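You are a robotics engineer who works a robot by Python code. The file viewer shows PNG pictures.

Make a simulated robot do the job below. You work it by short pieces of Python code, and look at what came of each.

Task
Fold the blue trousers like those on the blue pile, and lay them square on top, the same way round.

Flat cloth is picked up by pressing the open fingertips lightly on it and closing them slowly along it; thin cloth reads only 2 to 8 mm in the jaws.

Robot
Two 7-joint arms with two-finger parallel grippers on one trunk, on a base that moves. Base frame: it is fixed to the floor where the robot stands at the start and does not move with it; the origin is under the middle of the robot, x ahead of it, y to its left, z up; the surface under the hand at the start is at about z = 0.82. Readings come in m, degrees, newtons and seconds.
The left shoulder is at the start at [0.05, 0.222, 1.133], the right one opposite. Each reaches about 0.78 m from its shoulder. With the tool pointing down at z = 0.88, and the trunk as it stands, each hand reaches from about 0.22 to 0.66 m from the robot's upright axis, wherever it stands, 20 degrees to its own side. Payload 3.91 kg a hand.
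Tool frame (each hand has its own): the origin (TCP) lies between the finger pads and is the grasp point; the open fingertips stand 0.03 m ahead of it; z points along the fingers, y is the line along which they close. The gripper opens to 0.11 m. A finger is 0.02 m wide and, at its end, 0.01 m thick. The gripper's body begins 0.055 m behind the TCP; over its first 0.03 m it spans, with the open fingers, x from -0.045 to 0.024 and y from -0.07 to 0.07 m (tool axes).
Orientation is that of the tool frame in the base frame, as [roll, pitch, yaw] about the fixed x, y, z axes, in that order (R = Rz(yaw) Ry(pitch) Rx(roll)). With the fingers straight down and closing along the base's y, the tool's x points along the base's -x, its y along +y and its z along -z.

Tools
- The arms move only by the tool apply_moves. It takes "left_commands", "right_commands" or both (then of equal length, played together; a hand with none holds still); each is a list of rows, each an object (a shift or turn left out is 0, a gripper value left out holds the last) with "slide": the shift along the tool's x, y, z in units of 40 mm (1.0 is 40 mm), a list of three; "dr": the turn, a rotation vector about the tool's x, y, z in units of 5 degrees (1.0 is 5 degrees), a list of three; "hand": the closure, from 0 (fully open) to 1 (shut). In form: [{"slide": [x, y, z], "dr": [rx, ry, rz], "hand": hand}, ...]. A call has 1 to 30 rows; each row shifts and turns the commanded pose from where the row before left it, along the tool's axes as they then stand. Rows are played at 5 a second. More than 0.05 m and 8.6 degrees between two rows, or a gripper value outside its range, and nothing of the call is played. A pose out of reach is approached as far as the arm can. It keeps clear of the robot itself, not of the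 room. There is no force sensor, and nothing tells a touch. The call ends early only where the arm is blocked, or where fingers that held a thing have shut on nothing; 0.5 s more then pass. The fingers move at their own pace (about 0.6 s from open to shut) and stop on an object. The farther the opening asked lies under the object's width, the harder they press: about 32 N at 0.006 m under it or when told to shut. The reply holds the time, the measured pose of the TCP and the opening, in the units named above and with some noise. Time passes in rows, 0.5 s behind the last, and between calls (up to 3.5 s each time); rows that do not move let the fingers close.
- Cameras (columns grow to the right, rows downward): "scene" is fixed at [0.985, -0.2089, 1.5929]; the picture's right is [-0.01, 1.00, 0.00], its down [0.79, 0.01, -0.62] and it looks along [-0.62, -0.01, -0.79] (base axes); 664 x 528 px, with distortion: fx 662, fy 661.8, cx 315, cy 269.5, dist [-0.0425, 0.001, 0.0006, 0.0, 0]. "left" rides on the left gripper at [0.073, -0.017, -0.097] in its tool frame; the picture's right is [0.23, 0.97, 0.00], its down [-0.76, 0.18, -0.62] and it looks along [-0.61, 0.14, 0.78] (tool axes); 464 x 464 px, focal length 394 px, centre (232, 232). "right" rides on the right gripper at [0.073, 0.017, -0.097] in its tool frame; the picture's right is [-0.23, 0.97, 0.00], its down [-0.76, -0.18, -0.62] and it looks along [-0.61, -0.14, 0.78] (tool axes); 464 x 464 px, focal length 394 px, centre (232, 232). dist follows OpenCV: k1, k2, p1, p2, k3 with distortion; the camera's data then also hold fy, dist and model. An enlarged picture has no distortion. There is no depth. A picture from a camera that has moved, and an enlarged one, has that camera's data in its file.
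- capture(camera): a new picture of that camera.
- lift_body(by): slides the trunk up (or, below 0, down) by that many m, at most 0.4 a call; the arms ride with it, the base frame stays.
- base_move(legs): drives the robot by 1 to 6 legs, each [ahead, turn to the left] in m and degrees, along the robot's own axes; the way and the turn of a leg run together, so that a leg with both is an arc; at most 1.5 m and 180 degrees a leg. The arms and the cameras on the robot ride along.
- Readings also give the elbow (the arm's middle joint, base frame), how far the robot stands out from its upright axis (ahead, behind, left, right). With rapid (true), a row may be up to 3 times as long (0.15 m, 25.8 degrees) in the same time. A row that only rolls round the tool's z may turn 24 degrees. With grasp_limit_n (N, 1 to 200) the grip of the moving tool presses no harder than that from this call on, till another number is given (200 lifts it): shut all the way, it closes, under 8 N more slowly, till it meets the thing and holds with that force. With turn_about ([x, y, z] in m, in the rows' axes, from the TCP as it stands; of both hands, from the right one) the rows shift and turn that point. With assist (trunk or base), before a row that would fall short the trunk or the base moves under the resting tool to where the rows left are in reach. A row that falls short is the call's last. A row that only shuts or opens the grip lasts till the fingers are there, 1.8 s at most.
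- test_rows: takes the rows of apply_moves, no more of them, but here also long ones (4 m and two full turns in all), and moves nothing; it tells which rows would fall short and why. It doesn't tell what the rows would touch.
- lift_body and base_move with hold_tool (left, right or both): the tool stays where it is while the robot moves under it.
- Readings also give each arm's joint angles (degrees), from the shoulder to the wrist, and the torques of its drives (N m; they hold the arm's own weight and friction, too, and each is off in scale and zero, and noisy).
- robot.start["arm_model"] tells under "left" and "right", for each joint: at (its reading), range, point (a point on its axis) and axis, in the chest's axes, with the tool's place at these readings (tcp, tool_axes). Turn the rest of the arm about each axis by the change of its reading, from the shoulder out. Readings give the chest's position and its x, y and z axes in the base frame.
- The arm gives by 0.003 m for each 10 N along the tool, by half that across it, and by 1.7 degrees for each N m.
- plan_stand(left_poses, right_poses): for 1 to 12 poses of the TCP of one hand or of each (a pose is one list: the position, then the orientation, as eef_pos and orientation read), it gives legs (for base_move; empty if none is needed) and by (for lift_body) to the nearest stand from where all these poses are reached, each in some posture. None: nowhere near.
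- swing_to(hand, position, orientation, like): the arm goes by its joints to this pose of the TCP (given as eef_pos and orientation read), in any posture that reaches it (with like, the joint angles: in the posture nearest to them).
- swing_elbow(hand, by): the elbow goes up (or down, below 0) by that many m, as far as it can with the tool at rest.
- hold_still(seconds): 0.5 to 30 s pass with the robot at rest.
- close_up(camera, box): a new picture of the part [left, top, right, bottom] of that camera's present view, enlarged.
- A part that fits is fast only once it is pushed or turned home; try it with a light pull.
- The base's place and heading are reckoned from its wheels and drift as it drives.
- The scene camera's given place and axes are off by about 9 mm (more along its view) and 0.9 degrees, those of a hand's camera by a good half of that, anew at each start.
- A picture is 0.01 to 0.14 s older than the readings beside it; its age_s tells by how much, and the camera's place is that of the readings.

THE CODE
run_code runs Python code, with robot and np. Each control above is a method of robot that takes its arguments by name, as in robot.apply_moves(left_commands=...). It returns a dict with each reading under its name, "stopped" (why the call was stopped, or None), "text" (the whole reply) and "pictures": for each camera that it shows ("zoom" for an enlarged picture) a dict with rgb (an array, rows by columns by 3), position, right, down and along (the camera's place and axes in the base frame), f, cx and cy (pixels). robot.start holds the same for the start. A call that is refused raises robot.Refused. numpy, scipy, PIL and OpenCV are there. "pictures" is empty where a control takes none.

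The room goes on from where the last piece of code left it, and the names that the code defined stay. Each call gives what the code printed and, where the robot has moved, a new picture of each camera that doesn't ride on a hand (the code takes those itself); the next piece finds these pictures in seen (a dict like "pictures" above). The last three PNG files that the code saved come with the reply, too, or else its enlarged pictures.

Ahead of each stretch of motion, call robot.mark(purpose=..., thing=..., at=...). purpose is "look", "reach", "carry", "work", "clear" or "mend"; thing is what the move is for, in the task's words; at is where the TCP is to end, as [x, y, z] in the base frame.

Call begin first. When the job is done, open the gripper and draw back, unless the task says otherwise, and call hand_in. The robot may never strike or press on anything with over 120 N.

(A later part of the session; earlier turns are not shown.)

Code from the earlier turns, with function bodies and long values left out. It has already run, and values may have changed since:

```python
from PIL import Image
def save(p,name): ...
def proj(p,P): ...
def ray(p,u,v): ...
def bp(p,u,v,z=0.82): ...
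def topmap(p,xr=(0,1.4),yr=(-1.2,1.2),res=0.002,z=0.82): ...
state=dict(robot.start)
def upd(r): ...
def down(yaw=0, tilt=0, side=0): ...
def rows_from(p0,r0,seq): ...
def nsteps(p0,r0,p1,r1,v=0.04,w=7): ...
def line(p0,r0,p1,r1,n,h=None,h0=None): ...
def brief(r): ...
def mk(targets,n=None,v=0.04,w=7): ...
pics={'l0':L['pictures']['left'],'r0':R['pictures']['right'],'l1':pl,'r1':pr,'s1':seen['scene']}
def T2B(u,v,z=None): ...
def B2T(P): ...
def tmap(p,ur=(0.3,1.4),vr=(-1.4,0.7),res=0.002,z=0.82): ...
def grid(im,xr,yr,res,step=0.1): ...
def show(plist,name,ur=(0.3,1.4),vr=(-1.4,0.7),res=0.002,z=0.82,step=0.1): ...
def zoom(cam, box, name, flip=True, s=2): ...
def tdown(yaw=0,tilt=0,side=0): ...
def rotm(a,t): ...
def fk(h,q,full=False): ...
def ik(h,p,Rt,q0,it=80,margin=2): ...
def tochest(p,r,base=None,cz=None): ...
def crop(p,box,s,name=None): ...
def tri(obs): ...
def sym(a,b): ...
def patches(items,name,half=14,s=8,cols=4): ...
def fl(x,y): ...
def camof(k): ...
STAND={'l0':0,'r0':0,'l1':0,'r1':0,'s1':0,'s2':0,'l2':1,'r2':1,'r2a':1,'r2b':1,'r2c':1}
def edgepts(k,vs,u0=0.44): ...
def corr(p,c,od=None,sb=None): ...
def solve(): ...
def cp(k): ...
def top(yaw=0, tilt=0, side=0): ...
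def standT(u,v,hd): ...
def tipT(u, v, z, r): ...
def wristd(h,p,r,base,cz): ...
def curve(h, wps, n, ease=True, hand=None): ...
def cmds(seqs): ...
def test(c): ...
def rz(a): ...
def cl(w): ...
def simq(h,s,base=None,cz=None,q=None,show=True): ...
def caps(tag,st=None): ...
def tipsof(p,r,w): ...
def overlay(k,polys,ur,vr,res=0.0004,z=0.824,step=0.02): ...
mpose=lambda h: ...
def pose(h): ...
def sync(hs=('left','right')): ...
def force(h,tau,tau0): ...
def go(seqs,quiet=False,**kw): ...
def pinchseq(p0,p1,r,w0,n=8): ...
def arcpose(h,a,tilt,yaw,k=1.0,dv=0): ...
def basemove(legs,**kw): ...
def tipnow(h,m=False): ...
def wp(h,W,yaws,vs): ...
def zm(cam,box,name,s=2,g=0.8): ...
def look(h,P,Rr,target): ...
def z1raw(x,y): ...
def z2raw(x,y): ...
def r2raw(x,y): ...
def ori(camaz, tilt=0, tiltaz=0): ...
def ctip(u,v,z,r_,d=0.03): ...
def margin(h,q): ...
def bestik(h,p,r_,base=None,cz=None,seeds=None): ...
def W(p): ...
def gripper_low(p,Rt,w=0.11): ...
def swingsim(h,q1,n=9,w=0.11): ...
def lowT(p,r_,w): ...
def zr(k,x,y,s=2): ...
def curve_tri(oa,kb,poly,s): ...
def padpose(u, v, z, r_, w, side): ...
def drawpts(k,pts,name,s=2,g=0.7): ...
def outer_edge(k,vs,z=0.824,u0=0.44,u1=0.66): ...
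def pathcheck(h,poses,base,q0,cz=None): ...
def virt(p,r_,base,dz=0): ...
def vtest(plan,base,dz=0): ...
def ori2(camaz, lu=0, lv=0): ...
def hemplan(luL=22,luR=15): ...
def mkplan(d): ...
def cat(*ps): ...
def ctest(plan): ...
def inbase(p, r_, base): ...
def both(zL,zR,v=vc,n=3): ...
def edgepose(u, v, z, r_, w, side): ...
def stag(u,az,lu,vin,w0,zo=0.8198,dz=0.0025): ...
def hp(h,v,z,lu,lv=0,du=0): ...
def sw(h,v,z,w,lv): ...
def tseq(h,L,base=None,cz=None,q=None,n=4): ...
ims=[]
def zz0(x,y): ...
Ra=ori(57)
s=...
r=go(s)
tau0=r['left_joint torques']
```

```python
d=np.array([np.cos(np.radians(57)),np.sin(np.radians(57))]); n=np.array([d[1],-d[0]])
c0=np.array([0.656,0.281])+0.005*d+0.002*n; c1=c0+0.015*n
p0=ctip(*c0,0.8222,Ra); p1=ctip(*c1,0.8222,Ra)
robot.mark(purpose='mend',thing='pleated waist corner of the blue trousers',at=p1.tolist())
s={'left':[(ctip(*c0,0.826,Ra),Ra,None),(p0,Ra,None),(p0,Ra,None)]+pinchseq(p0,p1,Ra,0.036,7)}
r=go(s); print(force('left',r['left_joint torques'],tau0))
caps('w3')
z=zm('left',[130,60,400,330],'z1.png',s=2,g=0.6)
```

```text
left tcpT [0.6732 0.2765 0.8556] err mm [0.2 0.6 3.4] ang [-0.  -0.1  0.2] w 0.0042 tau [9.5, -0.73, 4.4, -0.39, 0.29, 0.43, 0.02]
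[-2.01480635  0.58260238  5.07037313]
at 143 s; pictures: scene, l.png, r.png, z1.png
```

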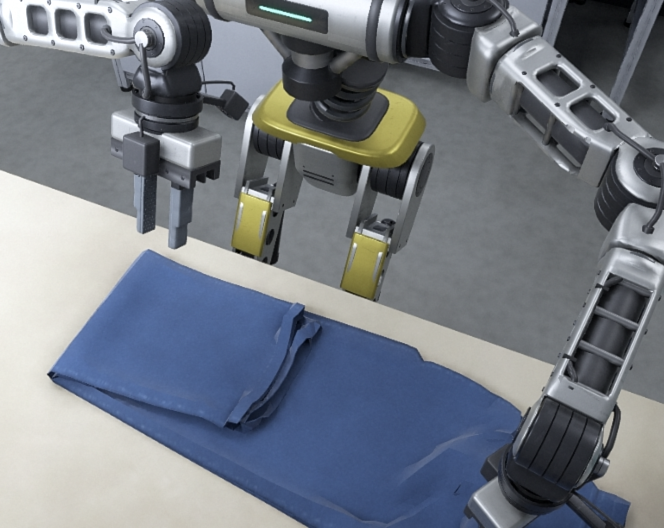

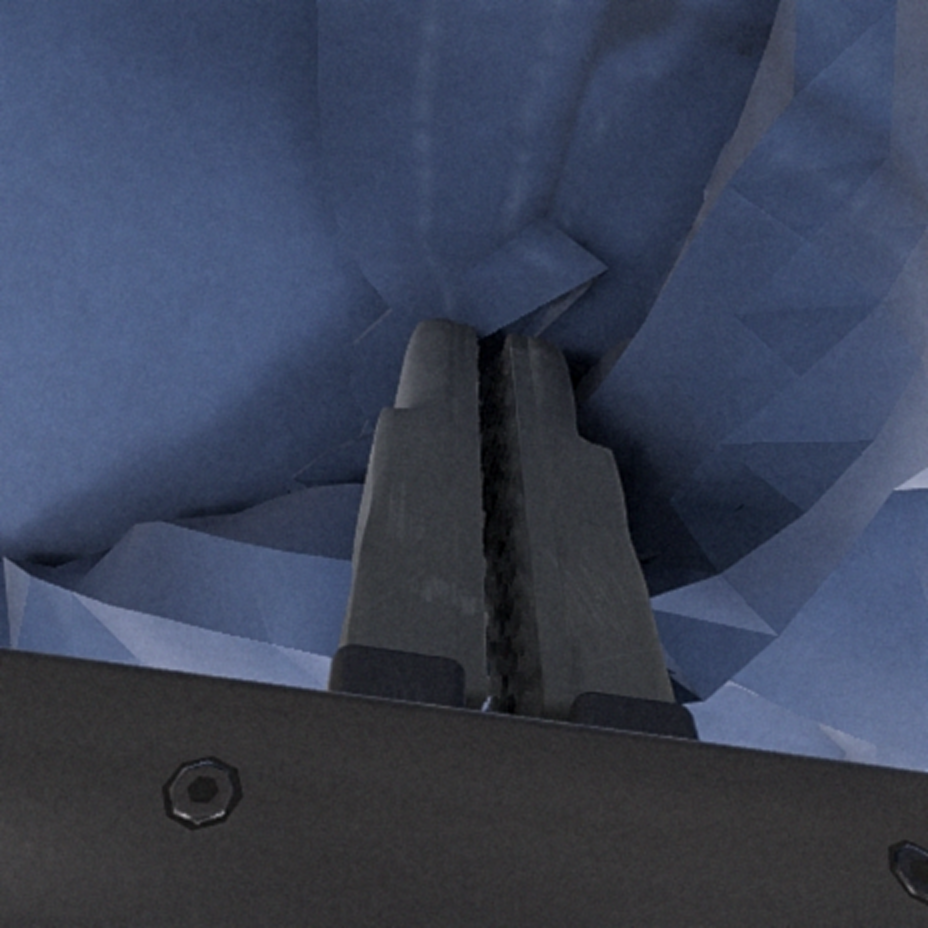

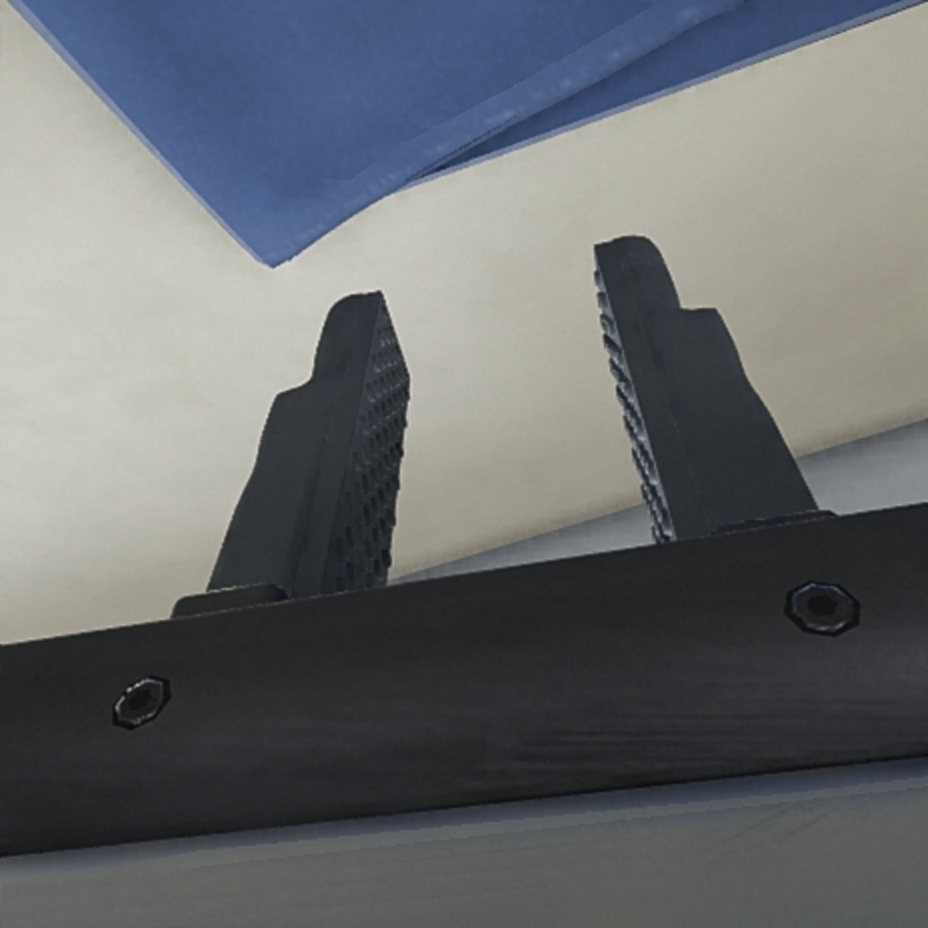

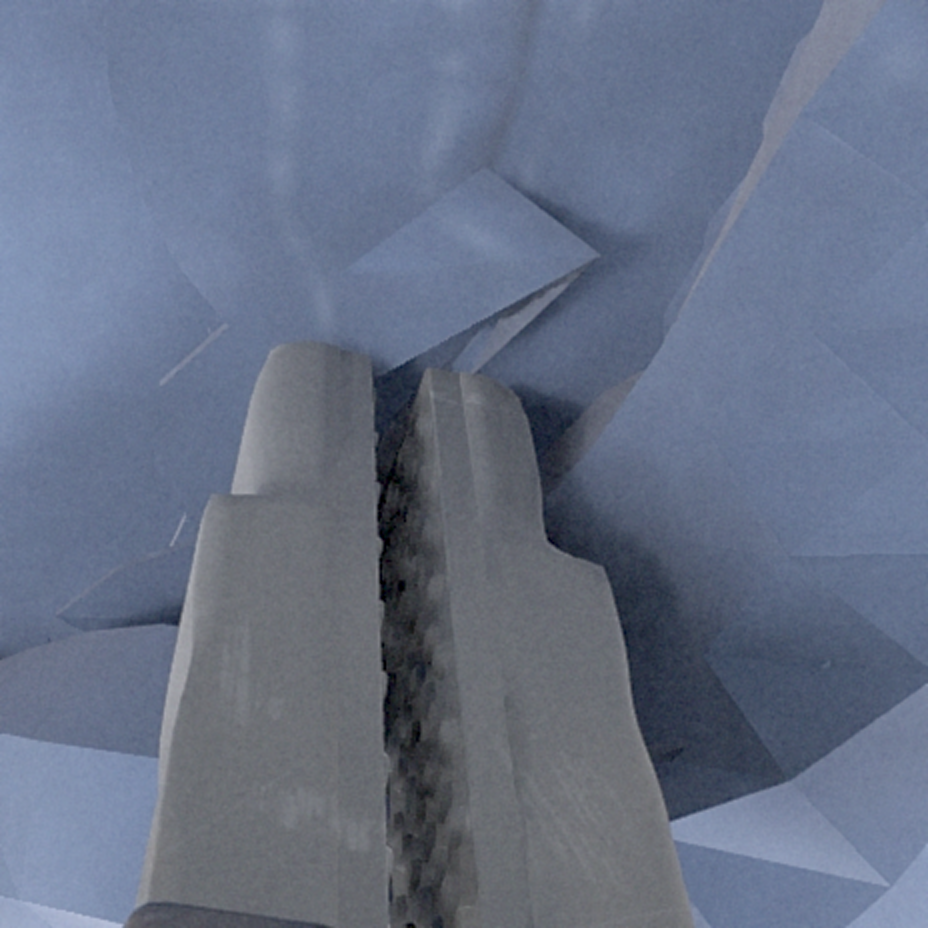

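```python
R1=ori(40); R2=ori(14)
robot.mark(purpose='mend',thing='pleated waist corner of the blue trousers',at=ctip(0.652,0.362,0.856,R2).tolist())
s={'left':curve('left',[(0.15,ctip(0.672,0.280,0.836,Ra),Ra),(0.55,ctip(0.660,0.32,0.854,R1),R1),(1,ctip(0.652,0.362,0.856,R2),R2)],14)}
c=cmds(s)
if test(c):
    r=go(s); print(r['left_joint angles'])
    caps('w4')
    pics['sw4']=robot.capture(camera='scene')['pictures']['scene']; STAND['sw4']=0
```

```text
left_commands 14 max step 0.011 m 5.0 deg
every row is in reach
left tcpT [0.6529 0.3621 0.8856] err mm [ 0.9  0.1 -0.4] ang [-0.1  0.   0.3] w 0.002 tau [10.49, 0.56, 5.3, -1.26, -0.03, -0.08, -0.06]
[80.7, 64.8, -87.0, 56.7, 89.8, -83.2, -172.2]
at 147 s; pictures: scene, l.png, r.png
```

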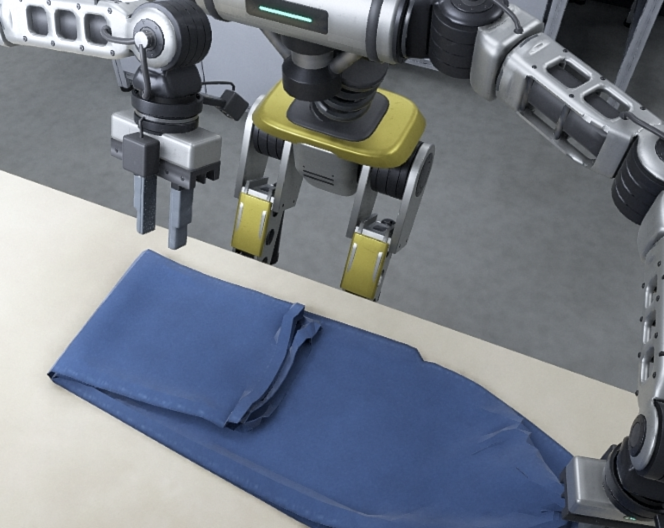

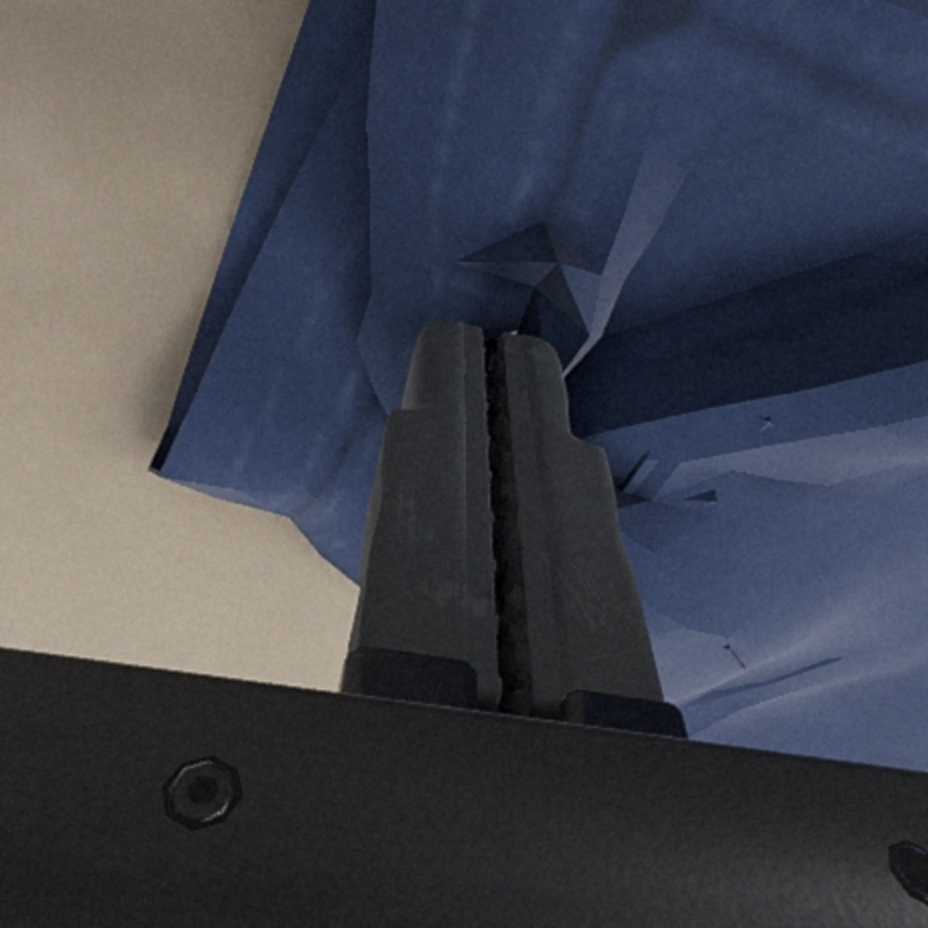

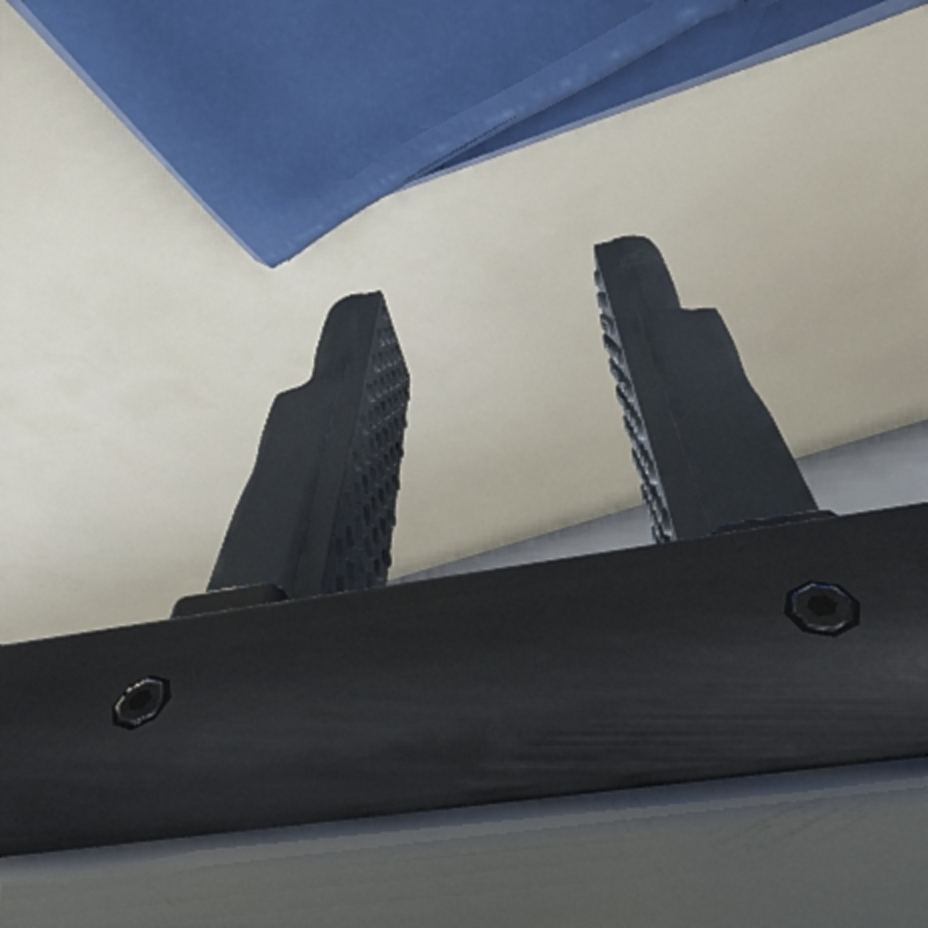

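```python
show([cp('sw4')],'s.png',ur=(0.40,0.90),vr=(-0.45,0.5),res=0.001,z=0.825,step=0.05)
z=zm('scene',[440,330,664,528],'z1.png',s=1.5,g=0.6)
z=zm('left',[130,60,400,330],'z2.png',s=2,g=0.55)
```

```text
at 147 s; pictures: s.png, z1.png, z2.png
```

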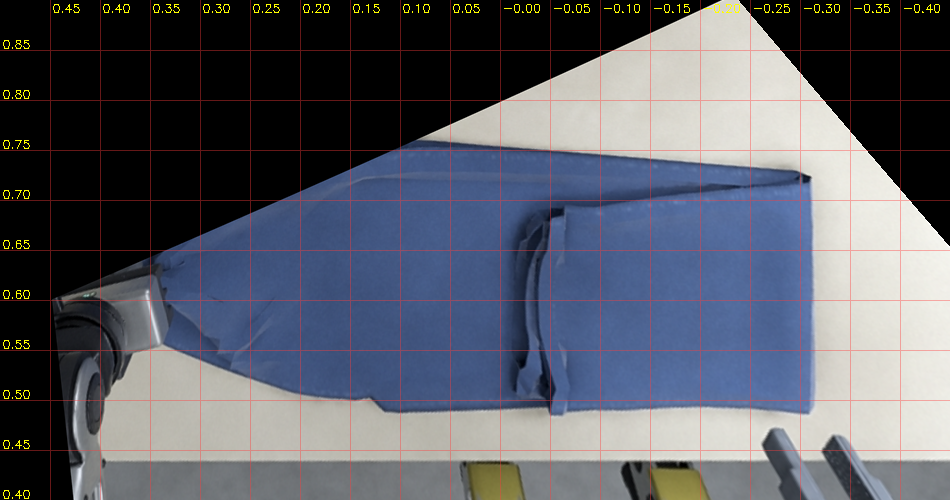

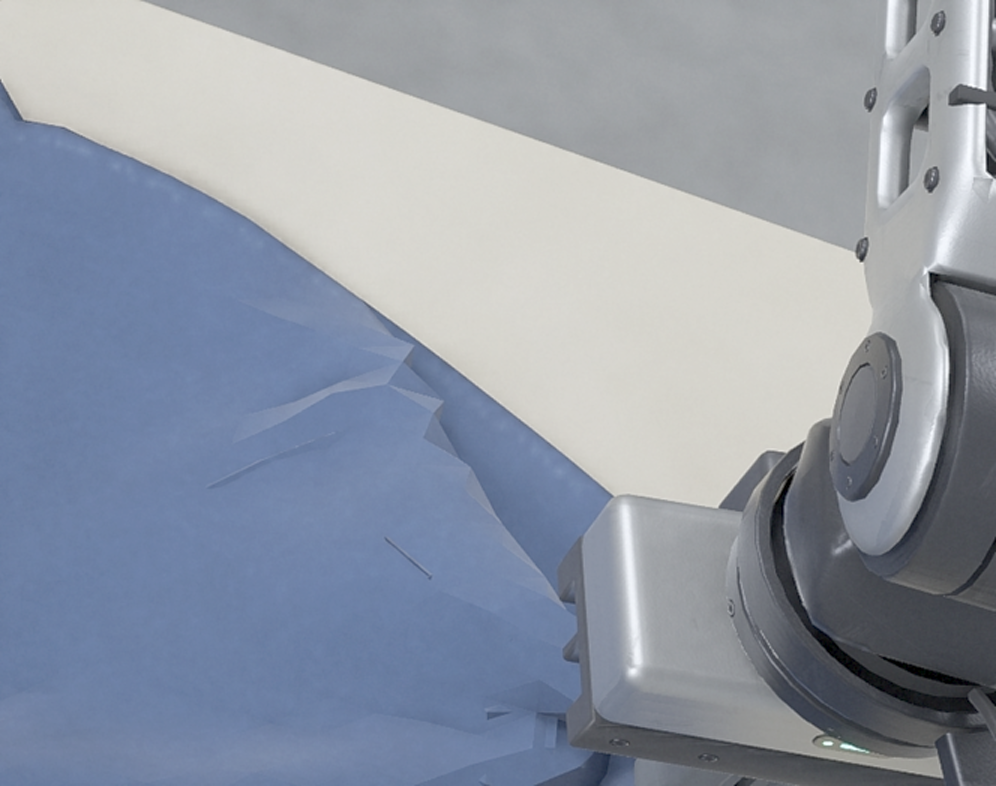

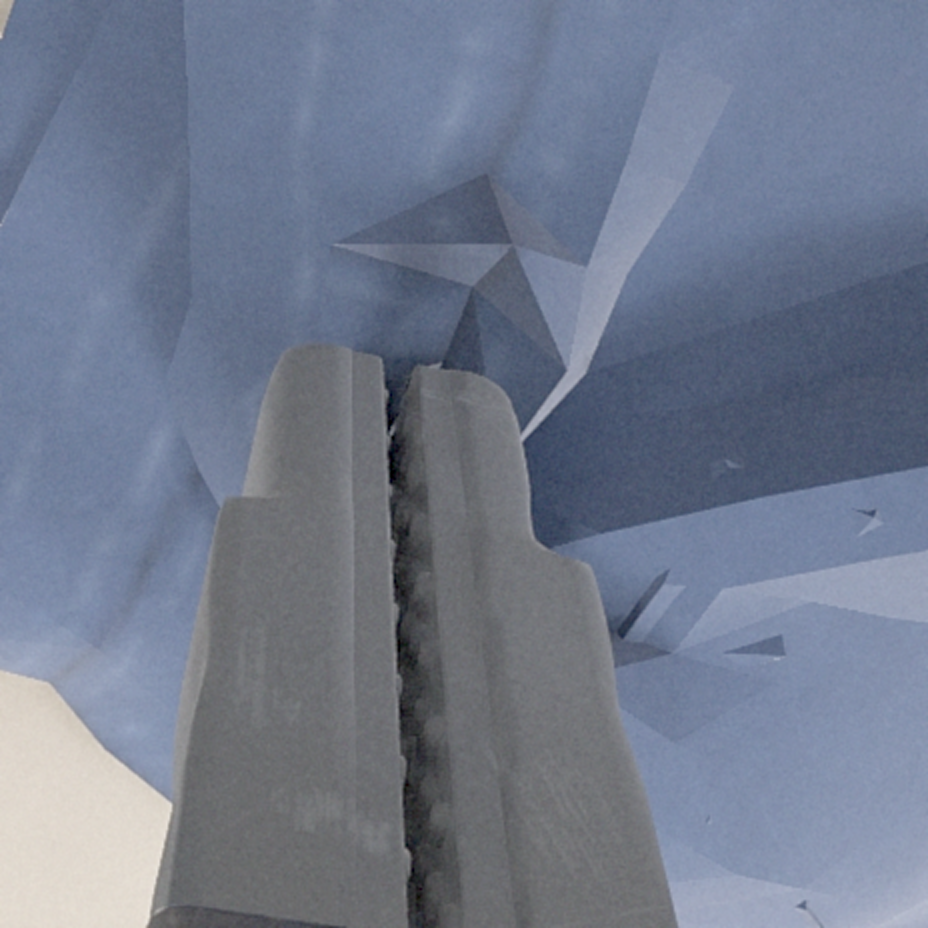

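```python
R3=ori(40,30,130)
robot.mark(purpose='mend',thing='turned-under waist corner of the blue trousers',at=ctip(0.655,0.345,0.912,R3).tolist())
s={'left':curve('left',[(1,ctip(0.655,0.345,0.912,R3),R3)],9)}
c=cmds(s)
if test(c):
    r=go(s); print(r['left_joint angles'])
    caps('w5')
    z=zm('left',[30,60,330,360],'z2.png',s=2,g=0.55)
```

```text
left_commands 9 max step 0.008 m 5.5 deg
every row is in reach
left tcpT [0.6654 0.3339 0.9391] err mm [0.8 0.4 1.1] ang [-0.  -0.2  0.1] w 0.002 tau [12.93, -1.06, 4.54, -1.42, -0.24, -0.4, 0.03]
[90.2, 48.5, -97.7, 50.2, 72.8, -104.5, -138.4]
at 150 s; pictures: scene, l.png, r.png, z2.png
```

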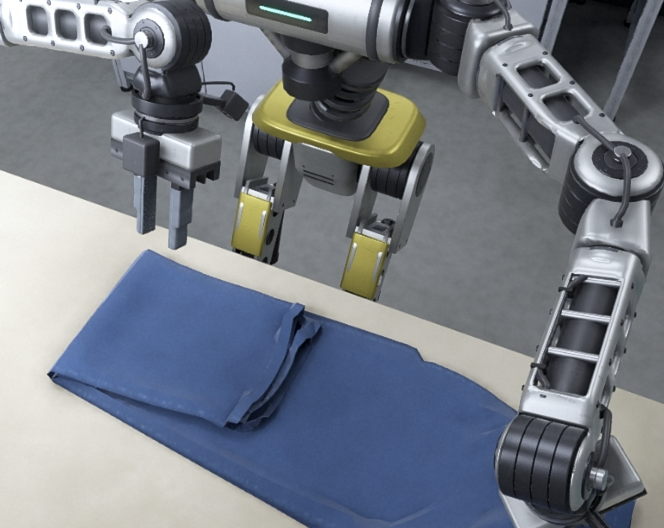

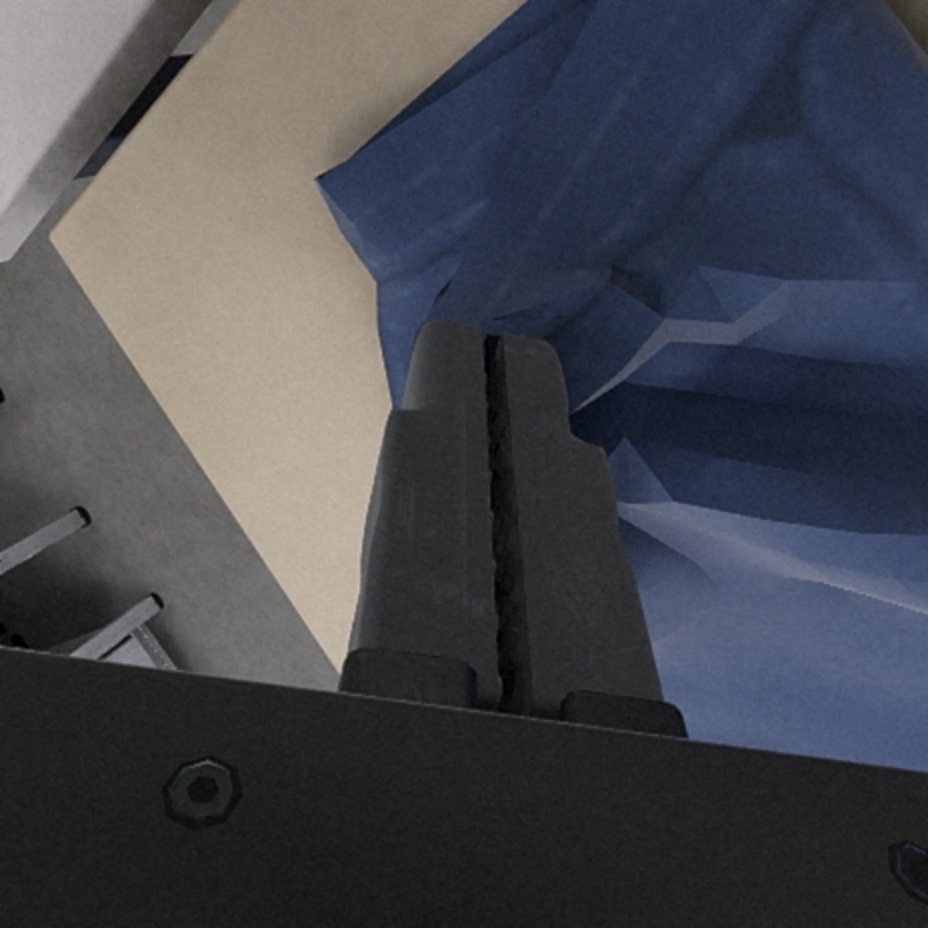

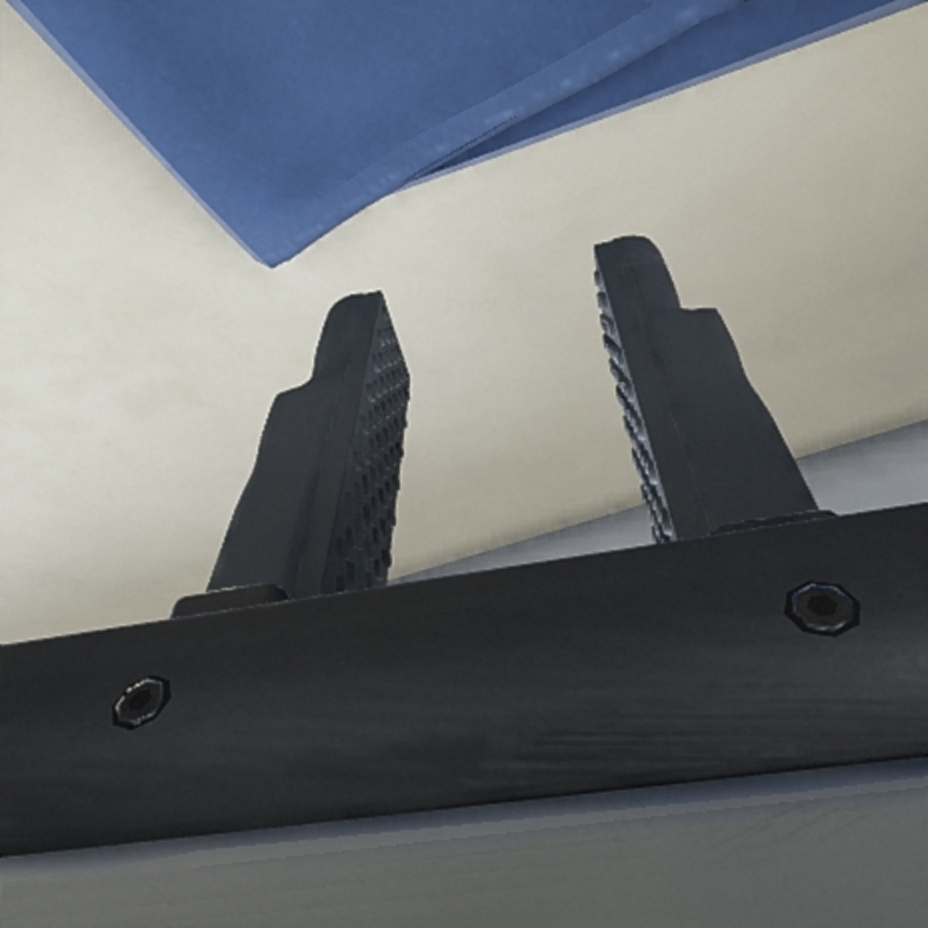

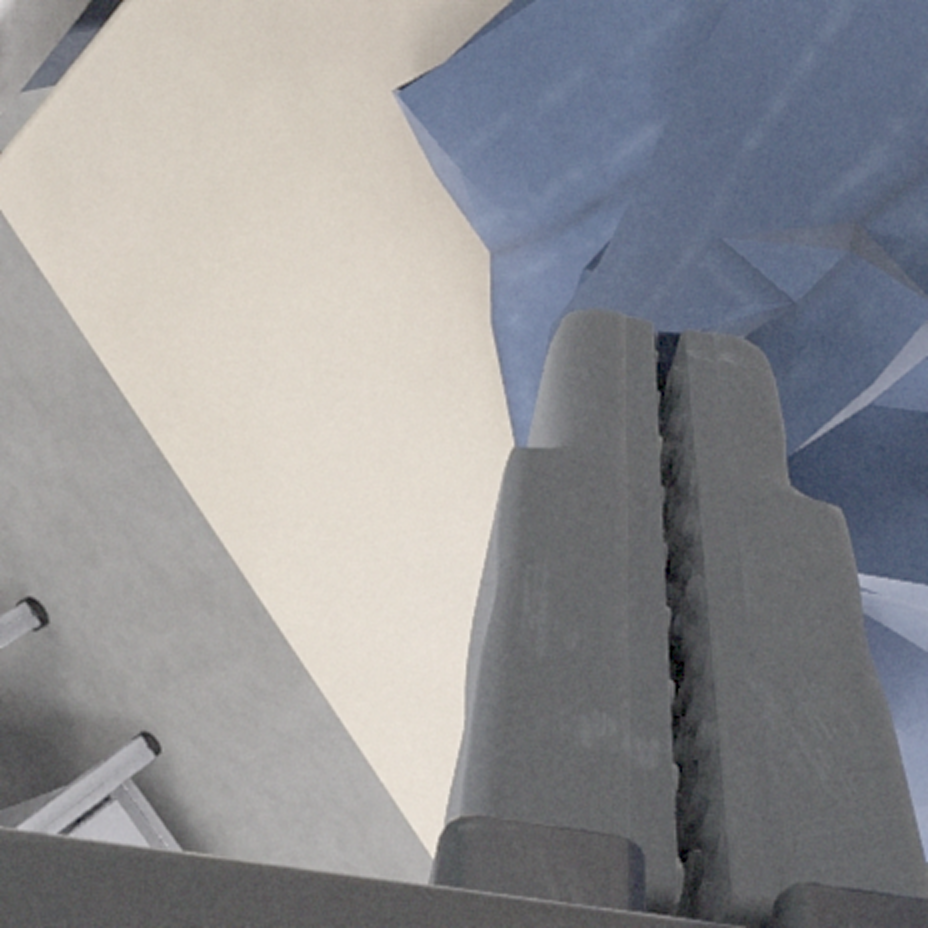

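```python
def campose(h,camT,tgtT,camaz_roll,off=22):
    pass
def camlook(h,p,r_):
    sg=1 if h=='right' else -1
    M=r_.as_matrix()
    return dict(position=p+M@np.array([0.073,0.017*sg,-0.097]),right=M@np.array([-0.23*sg,0.97,0]),down=M@np.array([-0.76,-0.18*sg,-0.62]),along=M@np.array([-0.61,-0.14*sg,0.78]),f=394,cx=232,cy=232)
for (u,v,z,az,tl,ta) in [(0.47,0.06,0.97,235,48,58),(0.46,0.05,0.96,225,50,55),(0.45,0.04,0.95,215,52,58),(0.45,0.0,0.95,215,52,60)]:
    Rr=ori(az,tl,ta); p=ctip(u,v,z,Rr); cam=camlook('right',p,Rr)
    print(np.round(B2T(cam['position']),3),np.round(proj(cam,T2B(0.62,0.36,0.85))[0]),np.round(proj(cam,T2B(0.67,-0.0,0.85))[0]))
    s=curve('right',[(1,p,Rr)],12); simq('right',s); ctest({'right':[(a,b) for a,b,_ in s]})
print(B2T(state['left_elbow']) if 'left_elbow' in state else state.keys())
```

```text
[ 0.377 -0.05   1.001] [288. 125.] [-103.   86.]
right 4 [100.  10. -85. 111.  72. -87.  92.] 0.0 0.0
right 8 [ 97.   1. -90. 115.  56. -74.  84.] 0.0 0.0
right 12 [ 94.  -7. -95. 112.  46. -63.  76.] 0.0 0.0
every row is in reach
[ 0.355 -0.049  0.989] [313. 113.] [-46. 142.]
right 4 [ 99.  10. -85. 112.  71. -87.  96.] 0.0 0.0
right 8 [ 96.   1. -91. 118.  53. -76.  94.] 0.0 0.0
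right 12 [ 92.  -7. -98. 116.  39. -67.  91.] 0.0 0.0
every row is in reach
[ 0.34  -0.053  0.98 ] [319. 104.] [ -3. 206.]
right 4 [ 98.  12. -85. 113.  71. -86.  98.] 0.0 0.0
right 8 [ 93.   3. -91. 121.  50. -75. 102.] 0.0 0.0
right 12 [ 87.  -4. -98. 120.  33. -67. 102.] 0.0 0.0
every row is in reach
[ 0.342 -0.095  0.982] [332. 102.] [ 46. 200.]
right 4 [ 98.  14. -84. 115.  71. -86.  98.] 0.0 0.0
right 8 [ 91.  10. -91. 126.  50. -74. 100.] 0.0 0.0
right 12 [ 85.   5. -98. 128.  32. -66.  99.] 0.0 0.0
every row is in reach
[0.43853692 0.2567613  1.131     ]
at 150 s; pictures: scene
```

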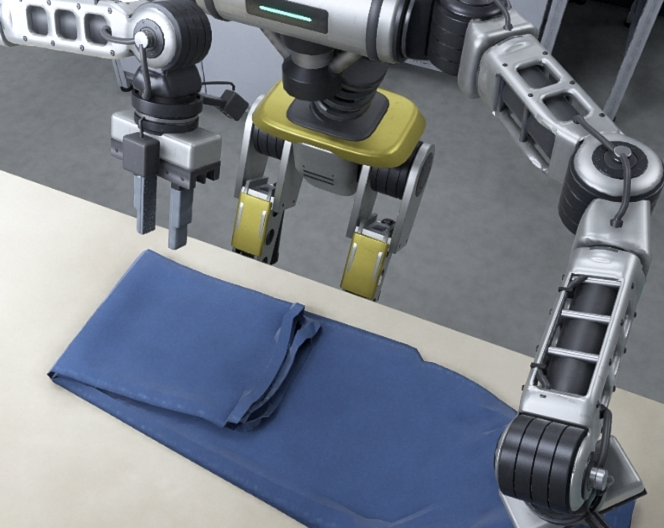

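```python
Rr=ori(225,54,66); p=ctip(0.46,-0.07,0.96,Rr); cam=camlook('right',p,Rr)
print(np.round(B2T(cam['position']),3),np.round(proj(cam,T2B(0.62,0.36,0.85))[0]))
s={'right':curve('right',[(1,p,Rr)],11)}
c=cmds(s)
if test(c):
    robot.mark(purpose='look',thing='hanging waist corner of the blue trousers',at=p.tolist())
    r=go(s); print(r['right_joint angles'],r['left_width'])
    caps('w6')
    uv=proj(cp('rw6'),T2B(0.64,0.34,0.87))[0]; print(uv)
    z=zm('right',[uv[0]-80,max(0,uv[1]-80),uv[0]+80,max(0,uv[1]-80)+160],'z2.png',s=2,g=0.6); pics['rw6z']=z; STAND['rw6z']=6
```

```text
[ 0.365 -0.18   0.984] [319. 103.]
right_commands 11 max step 0.020 m 7.4 deg
every row is in reach
right tcpT [ 0.4504 -0.0926  0.9778] err mm [ 0.2 -0.4  0.2] ang [-0.1  0.2 -0.2] w 0.0364 tau [8.13, -0.44, 6.96, 0.95, -0.7, 0.47, 0.0]
[82.5, 25.0, -94.9, 138.7, 34.7, -56.2, 81.9] 0.002
[318.05230052 117.92058825]
at 152 s; pictures: scene, l.png, r.png, z2.png
```

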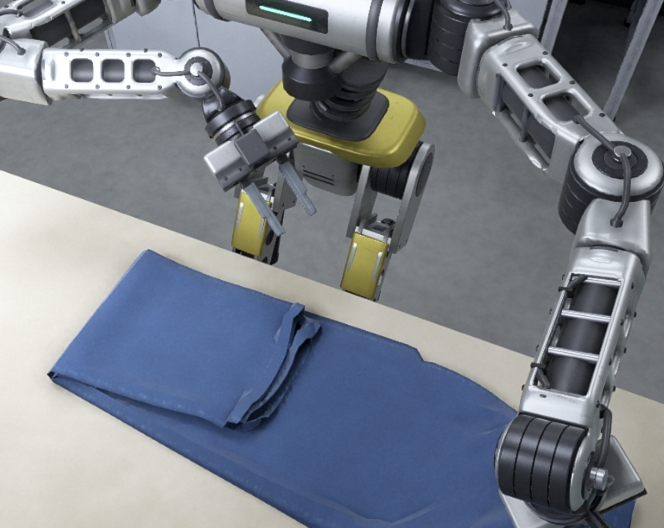

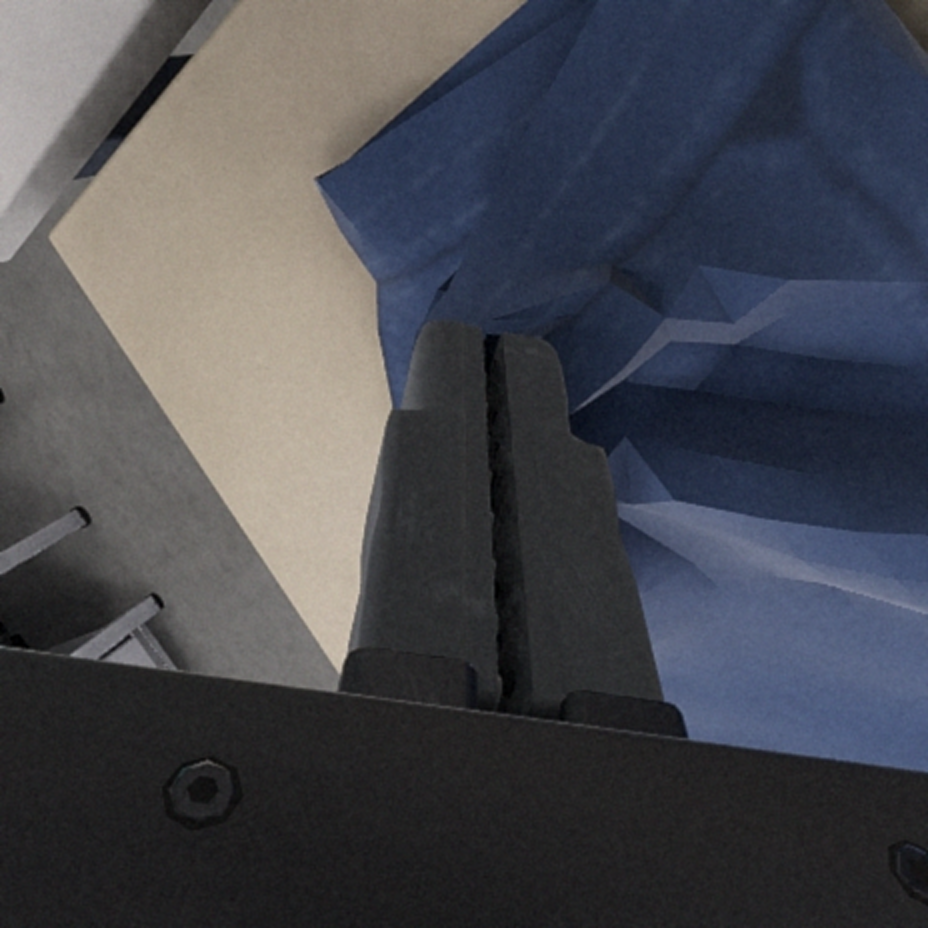

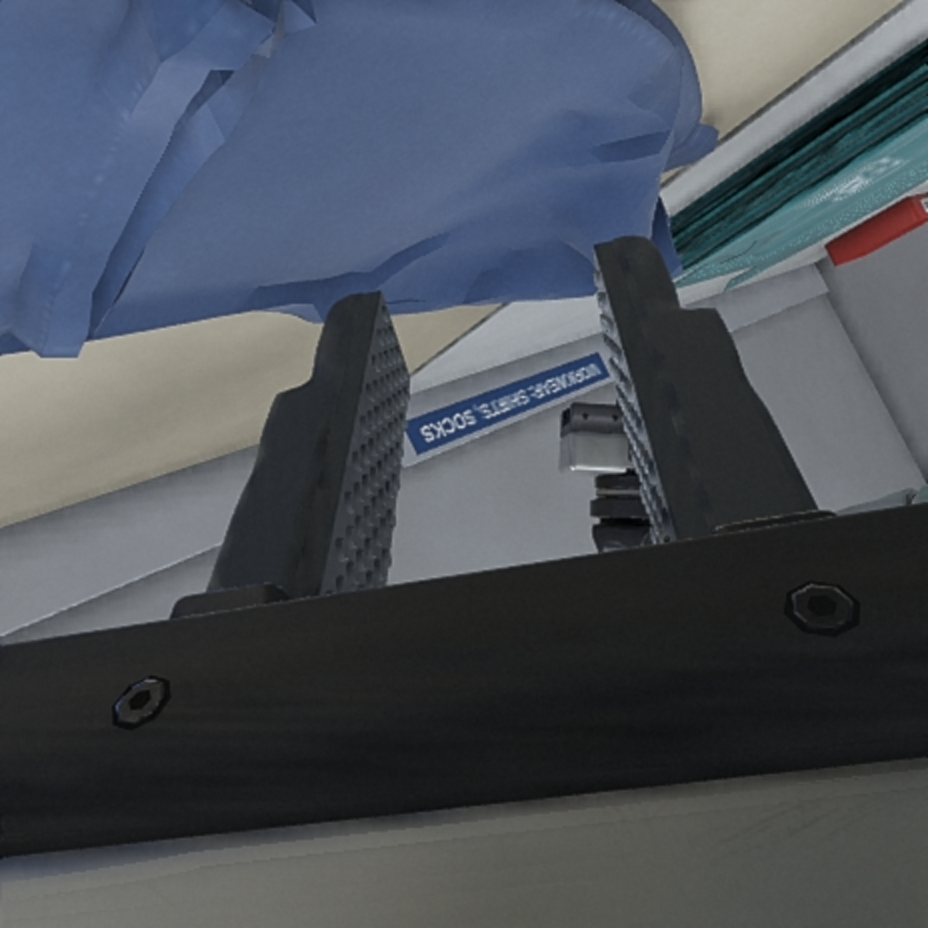

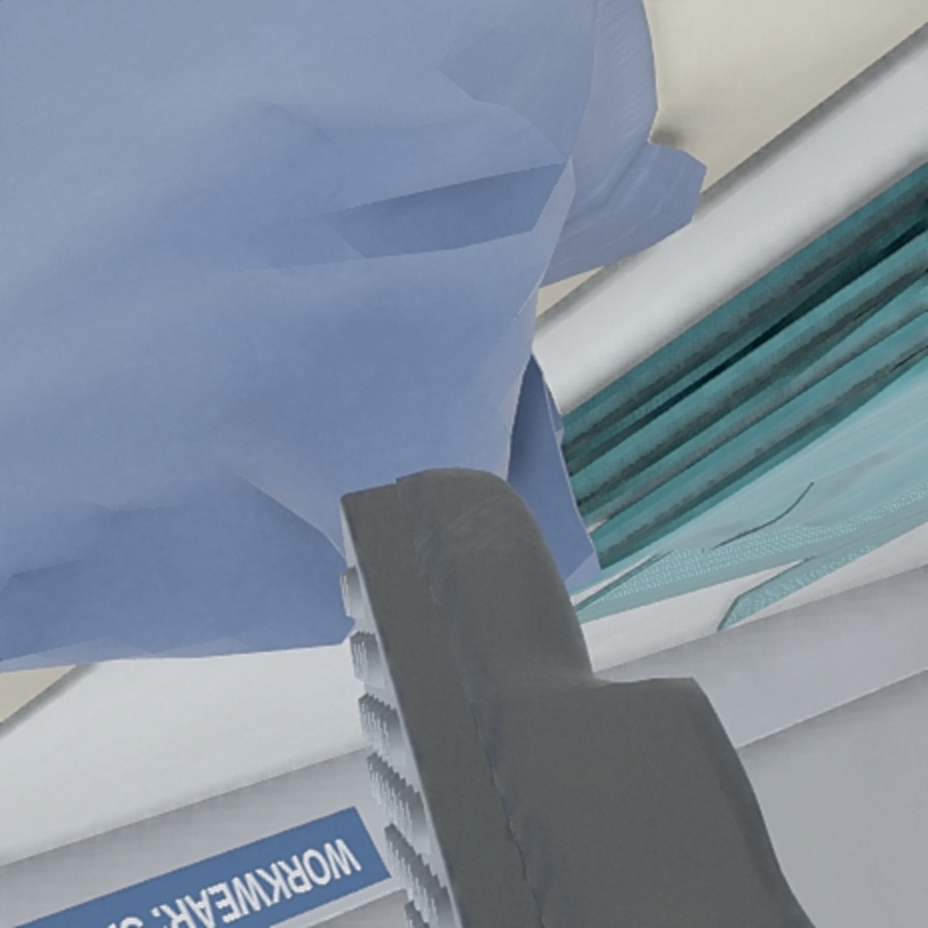

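```python
R4=ori(38,22,115); R5=ori(36,18,85)
robot.mark(purpose='mend',thing='turned-under waist corner of the blue trousers',at=ctip(0.703,0.338,0.885,R5).tolist())
sl=curve('left',[(0.35,ctip(0.645,0.343,0.936,R3),R3),(0.7,ctip(0.678,0.34,0.918,R4),R4),(1,ctip(0.703,0.338,0.885,R5),R5)],12)
pr,rr=pose('right')
s={'left':sl,'right':[(pr,rr,cl(0.08))]*12}
c=cmds(s)
if test(c):
    r=go(s); print(r['left_joint angles'])
    caps('w7')
    z=zm('right',[238,38,398,198],'z2.png',s=2,g=0.6)
    im=np.array(Image.open('z2.png'))[::-1,::-1]; Image.fromarray(im).save('z2.png')
```

```text
left_commands 12 max step 0.012 m 3.4 deg
right_commands 12 max step 0.000 m 0.0 deg
every row is in reach
left tcpT [0.7023 0.3295 0.9138] err mm [0.1 0.7 0.3] ang [-0.2 -0.  -0.2] w 0.002 tau [11.86, -1.01, 5.65, -1.06, -0.19, 0.07, -0.02]
right tcpT [ 0.45   -0.0919  0.9776] err mm [-0.2  0.3 -0. ] ang [-0.1  0.2 -0.2] w 0.0803 tau [8.11, -0.09, 6.96, 1.14, -0.63, 0.52, -0.02]
[86.1, 56.1, -91.4, 60.9, 72.4, -85.4, -136.1]
at 155 s; pictures: scene, l.png, r.png, z2.png
```

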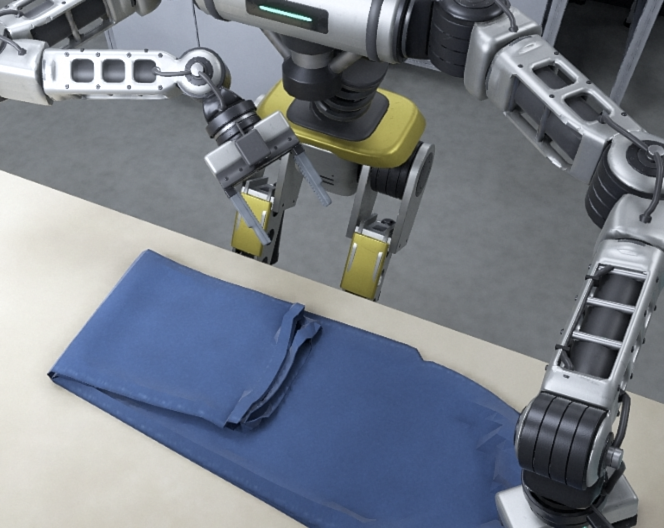

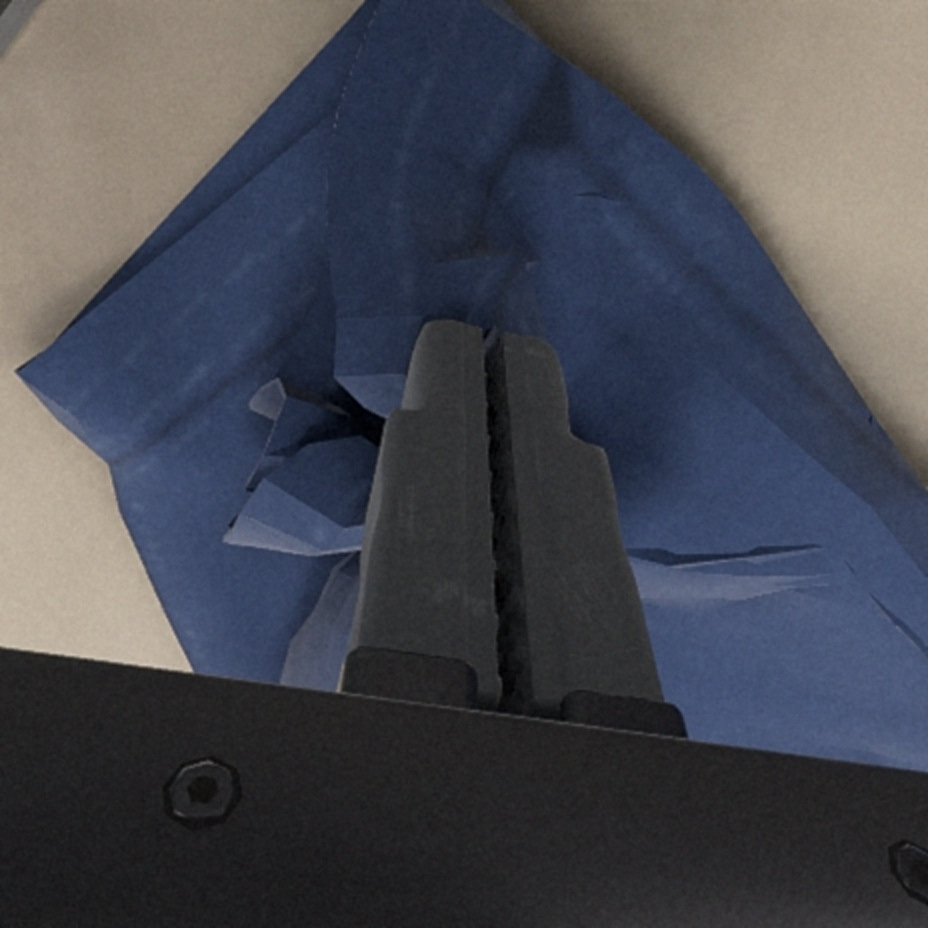

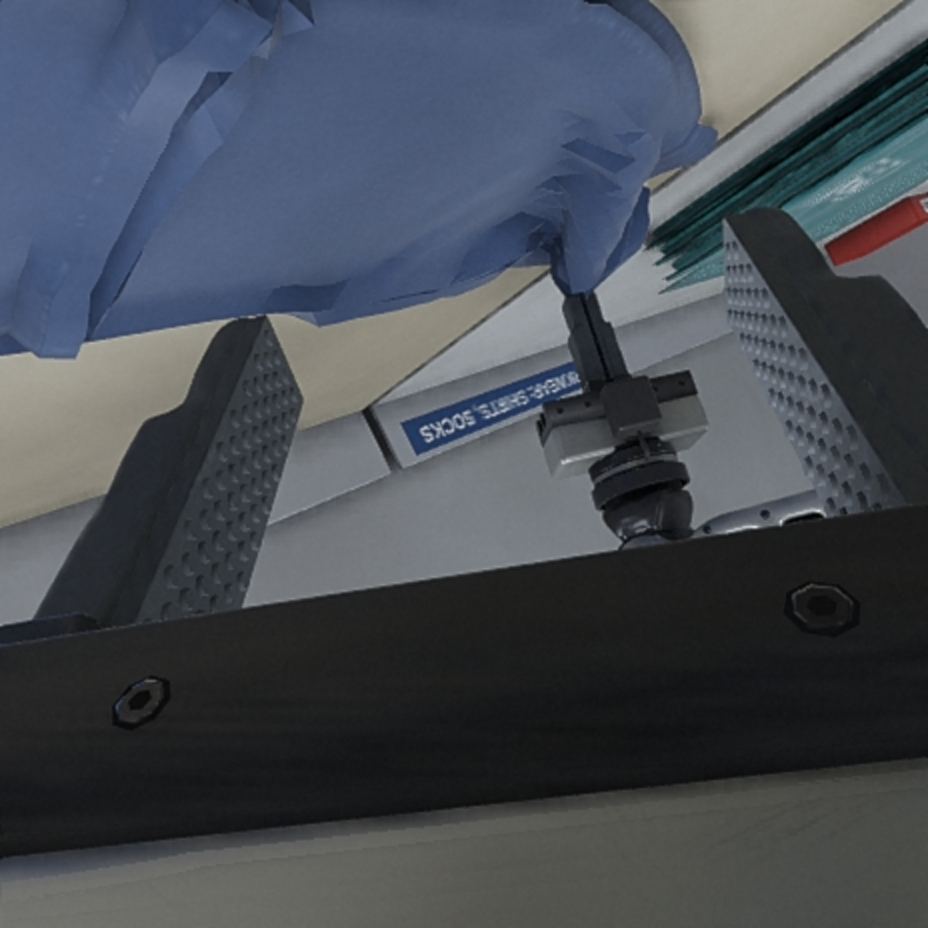

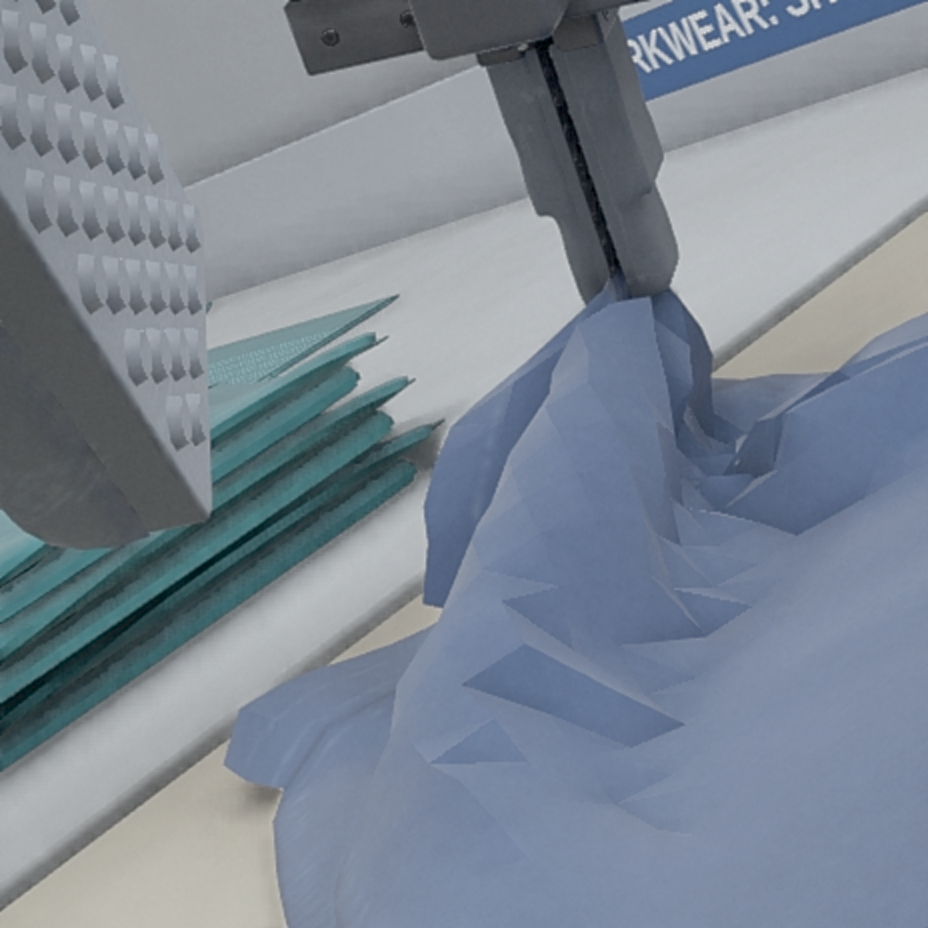

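```python
z=zm('left',[90,150,230,290],'z1.png',s=2,g=0.55)
def rz2(x,y): 
    x=927-x;y=927-y; return (cp('rw7'),238+(x+.5)*160/928-.5,38+(y+.5)*160/928-.5)
for a in [(225,541),(278,380),(250,405),(335,375),(265,478)]:
    for b in [(424,603),(425,500),(448,425)]:
        X,e=tri([zr('lw7',*a),rz2(*b)]); print(a,b,np.round(B2T(X),3),e)
print(B2T(bp(cp('lw7'),8,186,0.825)))
show([cp('lw7')],'m.png',ur=(0.52,0.82),vr=(0.18,0.47),res=0.0004,z=0.826,step=0.02)
```

```text
(225, 541) (424, 603) [0.611 0.34  0.849] [array([ 5.6, -1.5]), array([2.2, 0.1])]
(225, 541) (425, 500) [0.626 0.343 0.868] [array([ 4.1, -1.1]), array([1.4, 0. ])]
(225, 541) (448, 425) [0.639 0.343 0.881] [array([ 9.1, -2.3]), array([2.8, 0.1])]
(278, 380) (424, 603) [0.636 0.369 0.834] [array([-16.3,   3.3]), array([-5.9,  0.5])]
(278, 380) (425, 500) [0.648 0.368 0.856] [array([-17.9,   3.6]), array([-5.6,  0.5])]
(278, 380) (448, 425) [0.659 0.366 0.871] [array([-12.6,   2.4]), array([-3.5,  0.3])]
(250, 405) (424, 603) [0.63  0.366 0.837] [array([-8.2,  1.7]), array([-2.9,  0.2])]
(250, 405) (425, 500) [0.643 0.366 0.859] [array([-9.8,  2. ]), array([-3.1,  0.1])]
(250, 405) (448, 425) [0.655 0.364 0.873] [array([-4.5,  0.9]), array([-1.2,  0. ])]
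(335, 375) (424, 603) [0.641 0.364 0.833] [array([-29.9,   6.2]), array([-11. ,   1.8])]
(335, 375) (425, 500) [0.653 0.363 0.855] [array([-31.6,   6.4]), array([-10.1,   1.5])]
(335, 375) (448, 425) [0.664 0.362 0.869] [array([-26.3,   5. ]), array([-7.5,  1.1])]
(265, 478) (424, 603) [0.622 0.349 0.842] [array([-7.5,  1.7]), array([-2.8,  0.1])]
(265, 478) (425, 500) [0.636 0.351 0.862] [array([-9. ,  2.1]), array([-2.9,  0.1])]
(265, 478) (448, 425) [0.648 0.35  0.876] [array([-3.9,  0.9]), array([-1.1,  0. ])]
[0.57612281 0.41433444 0.825     ]
at 155 s; pictures: z1.png, m.png
```

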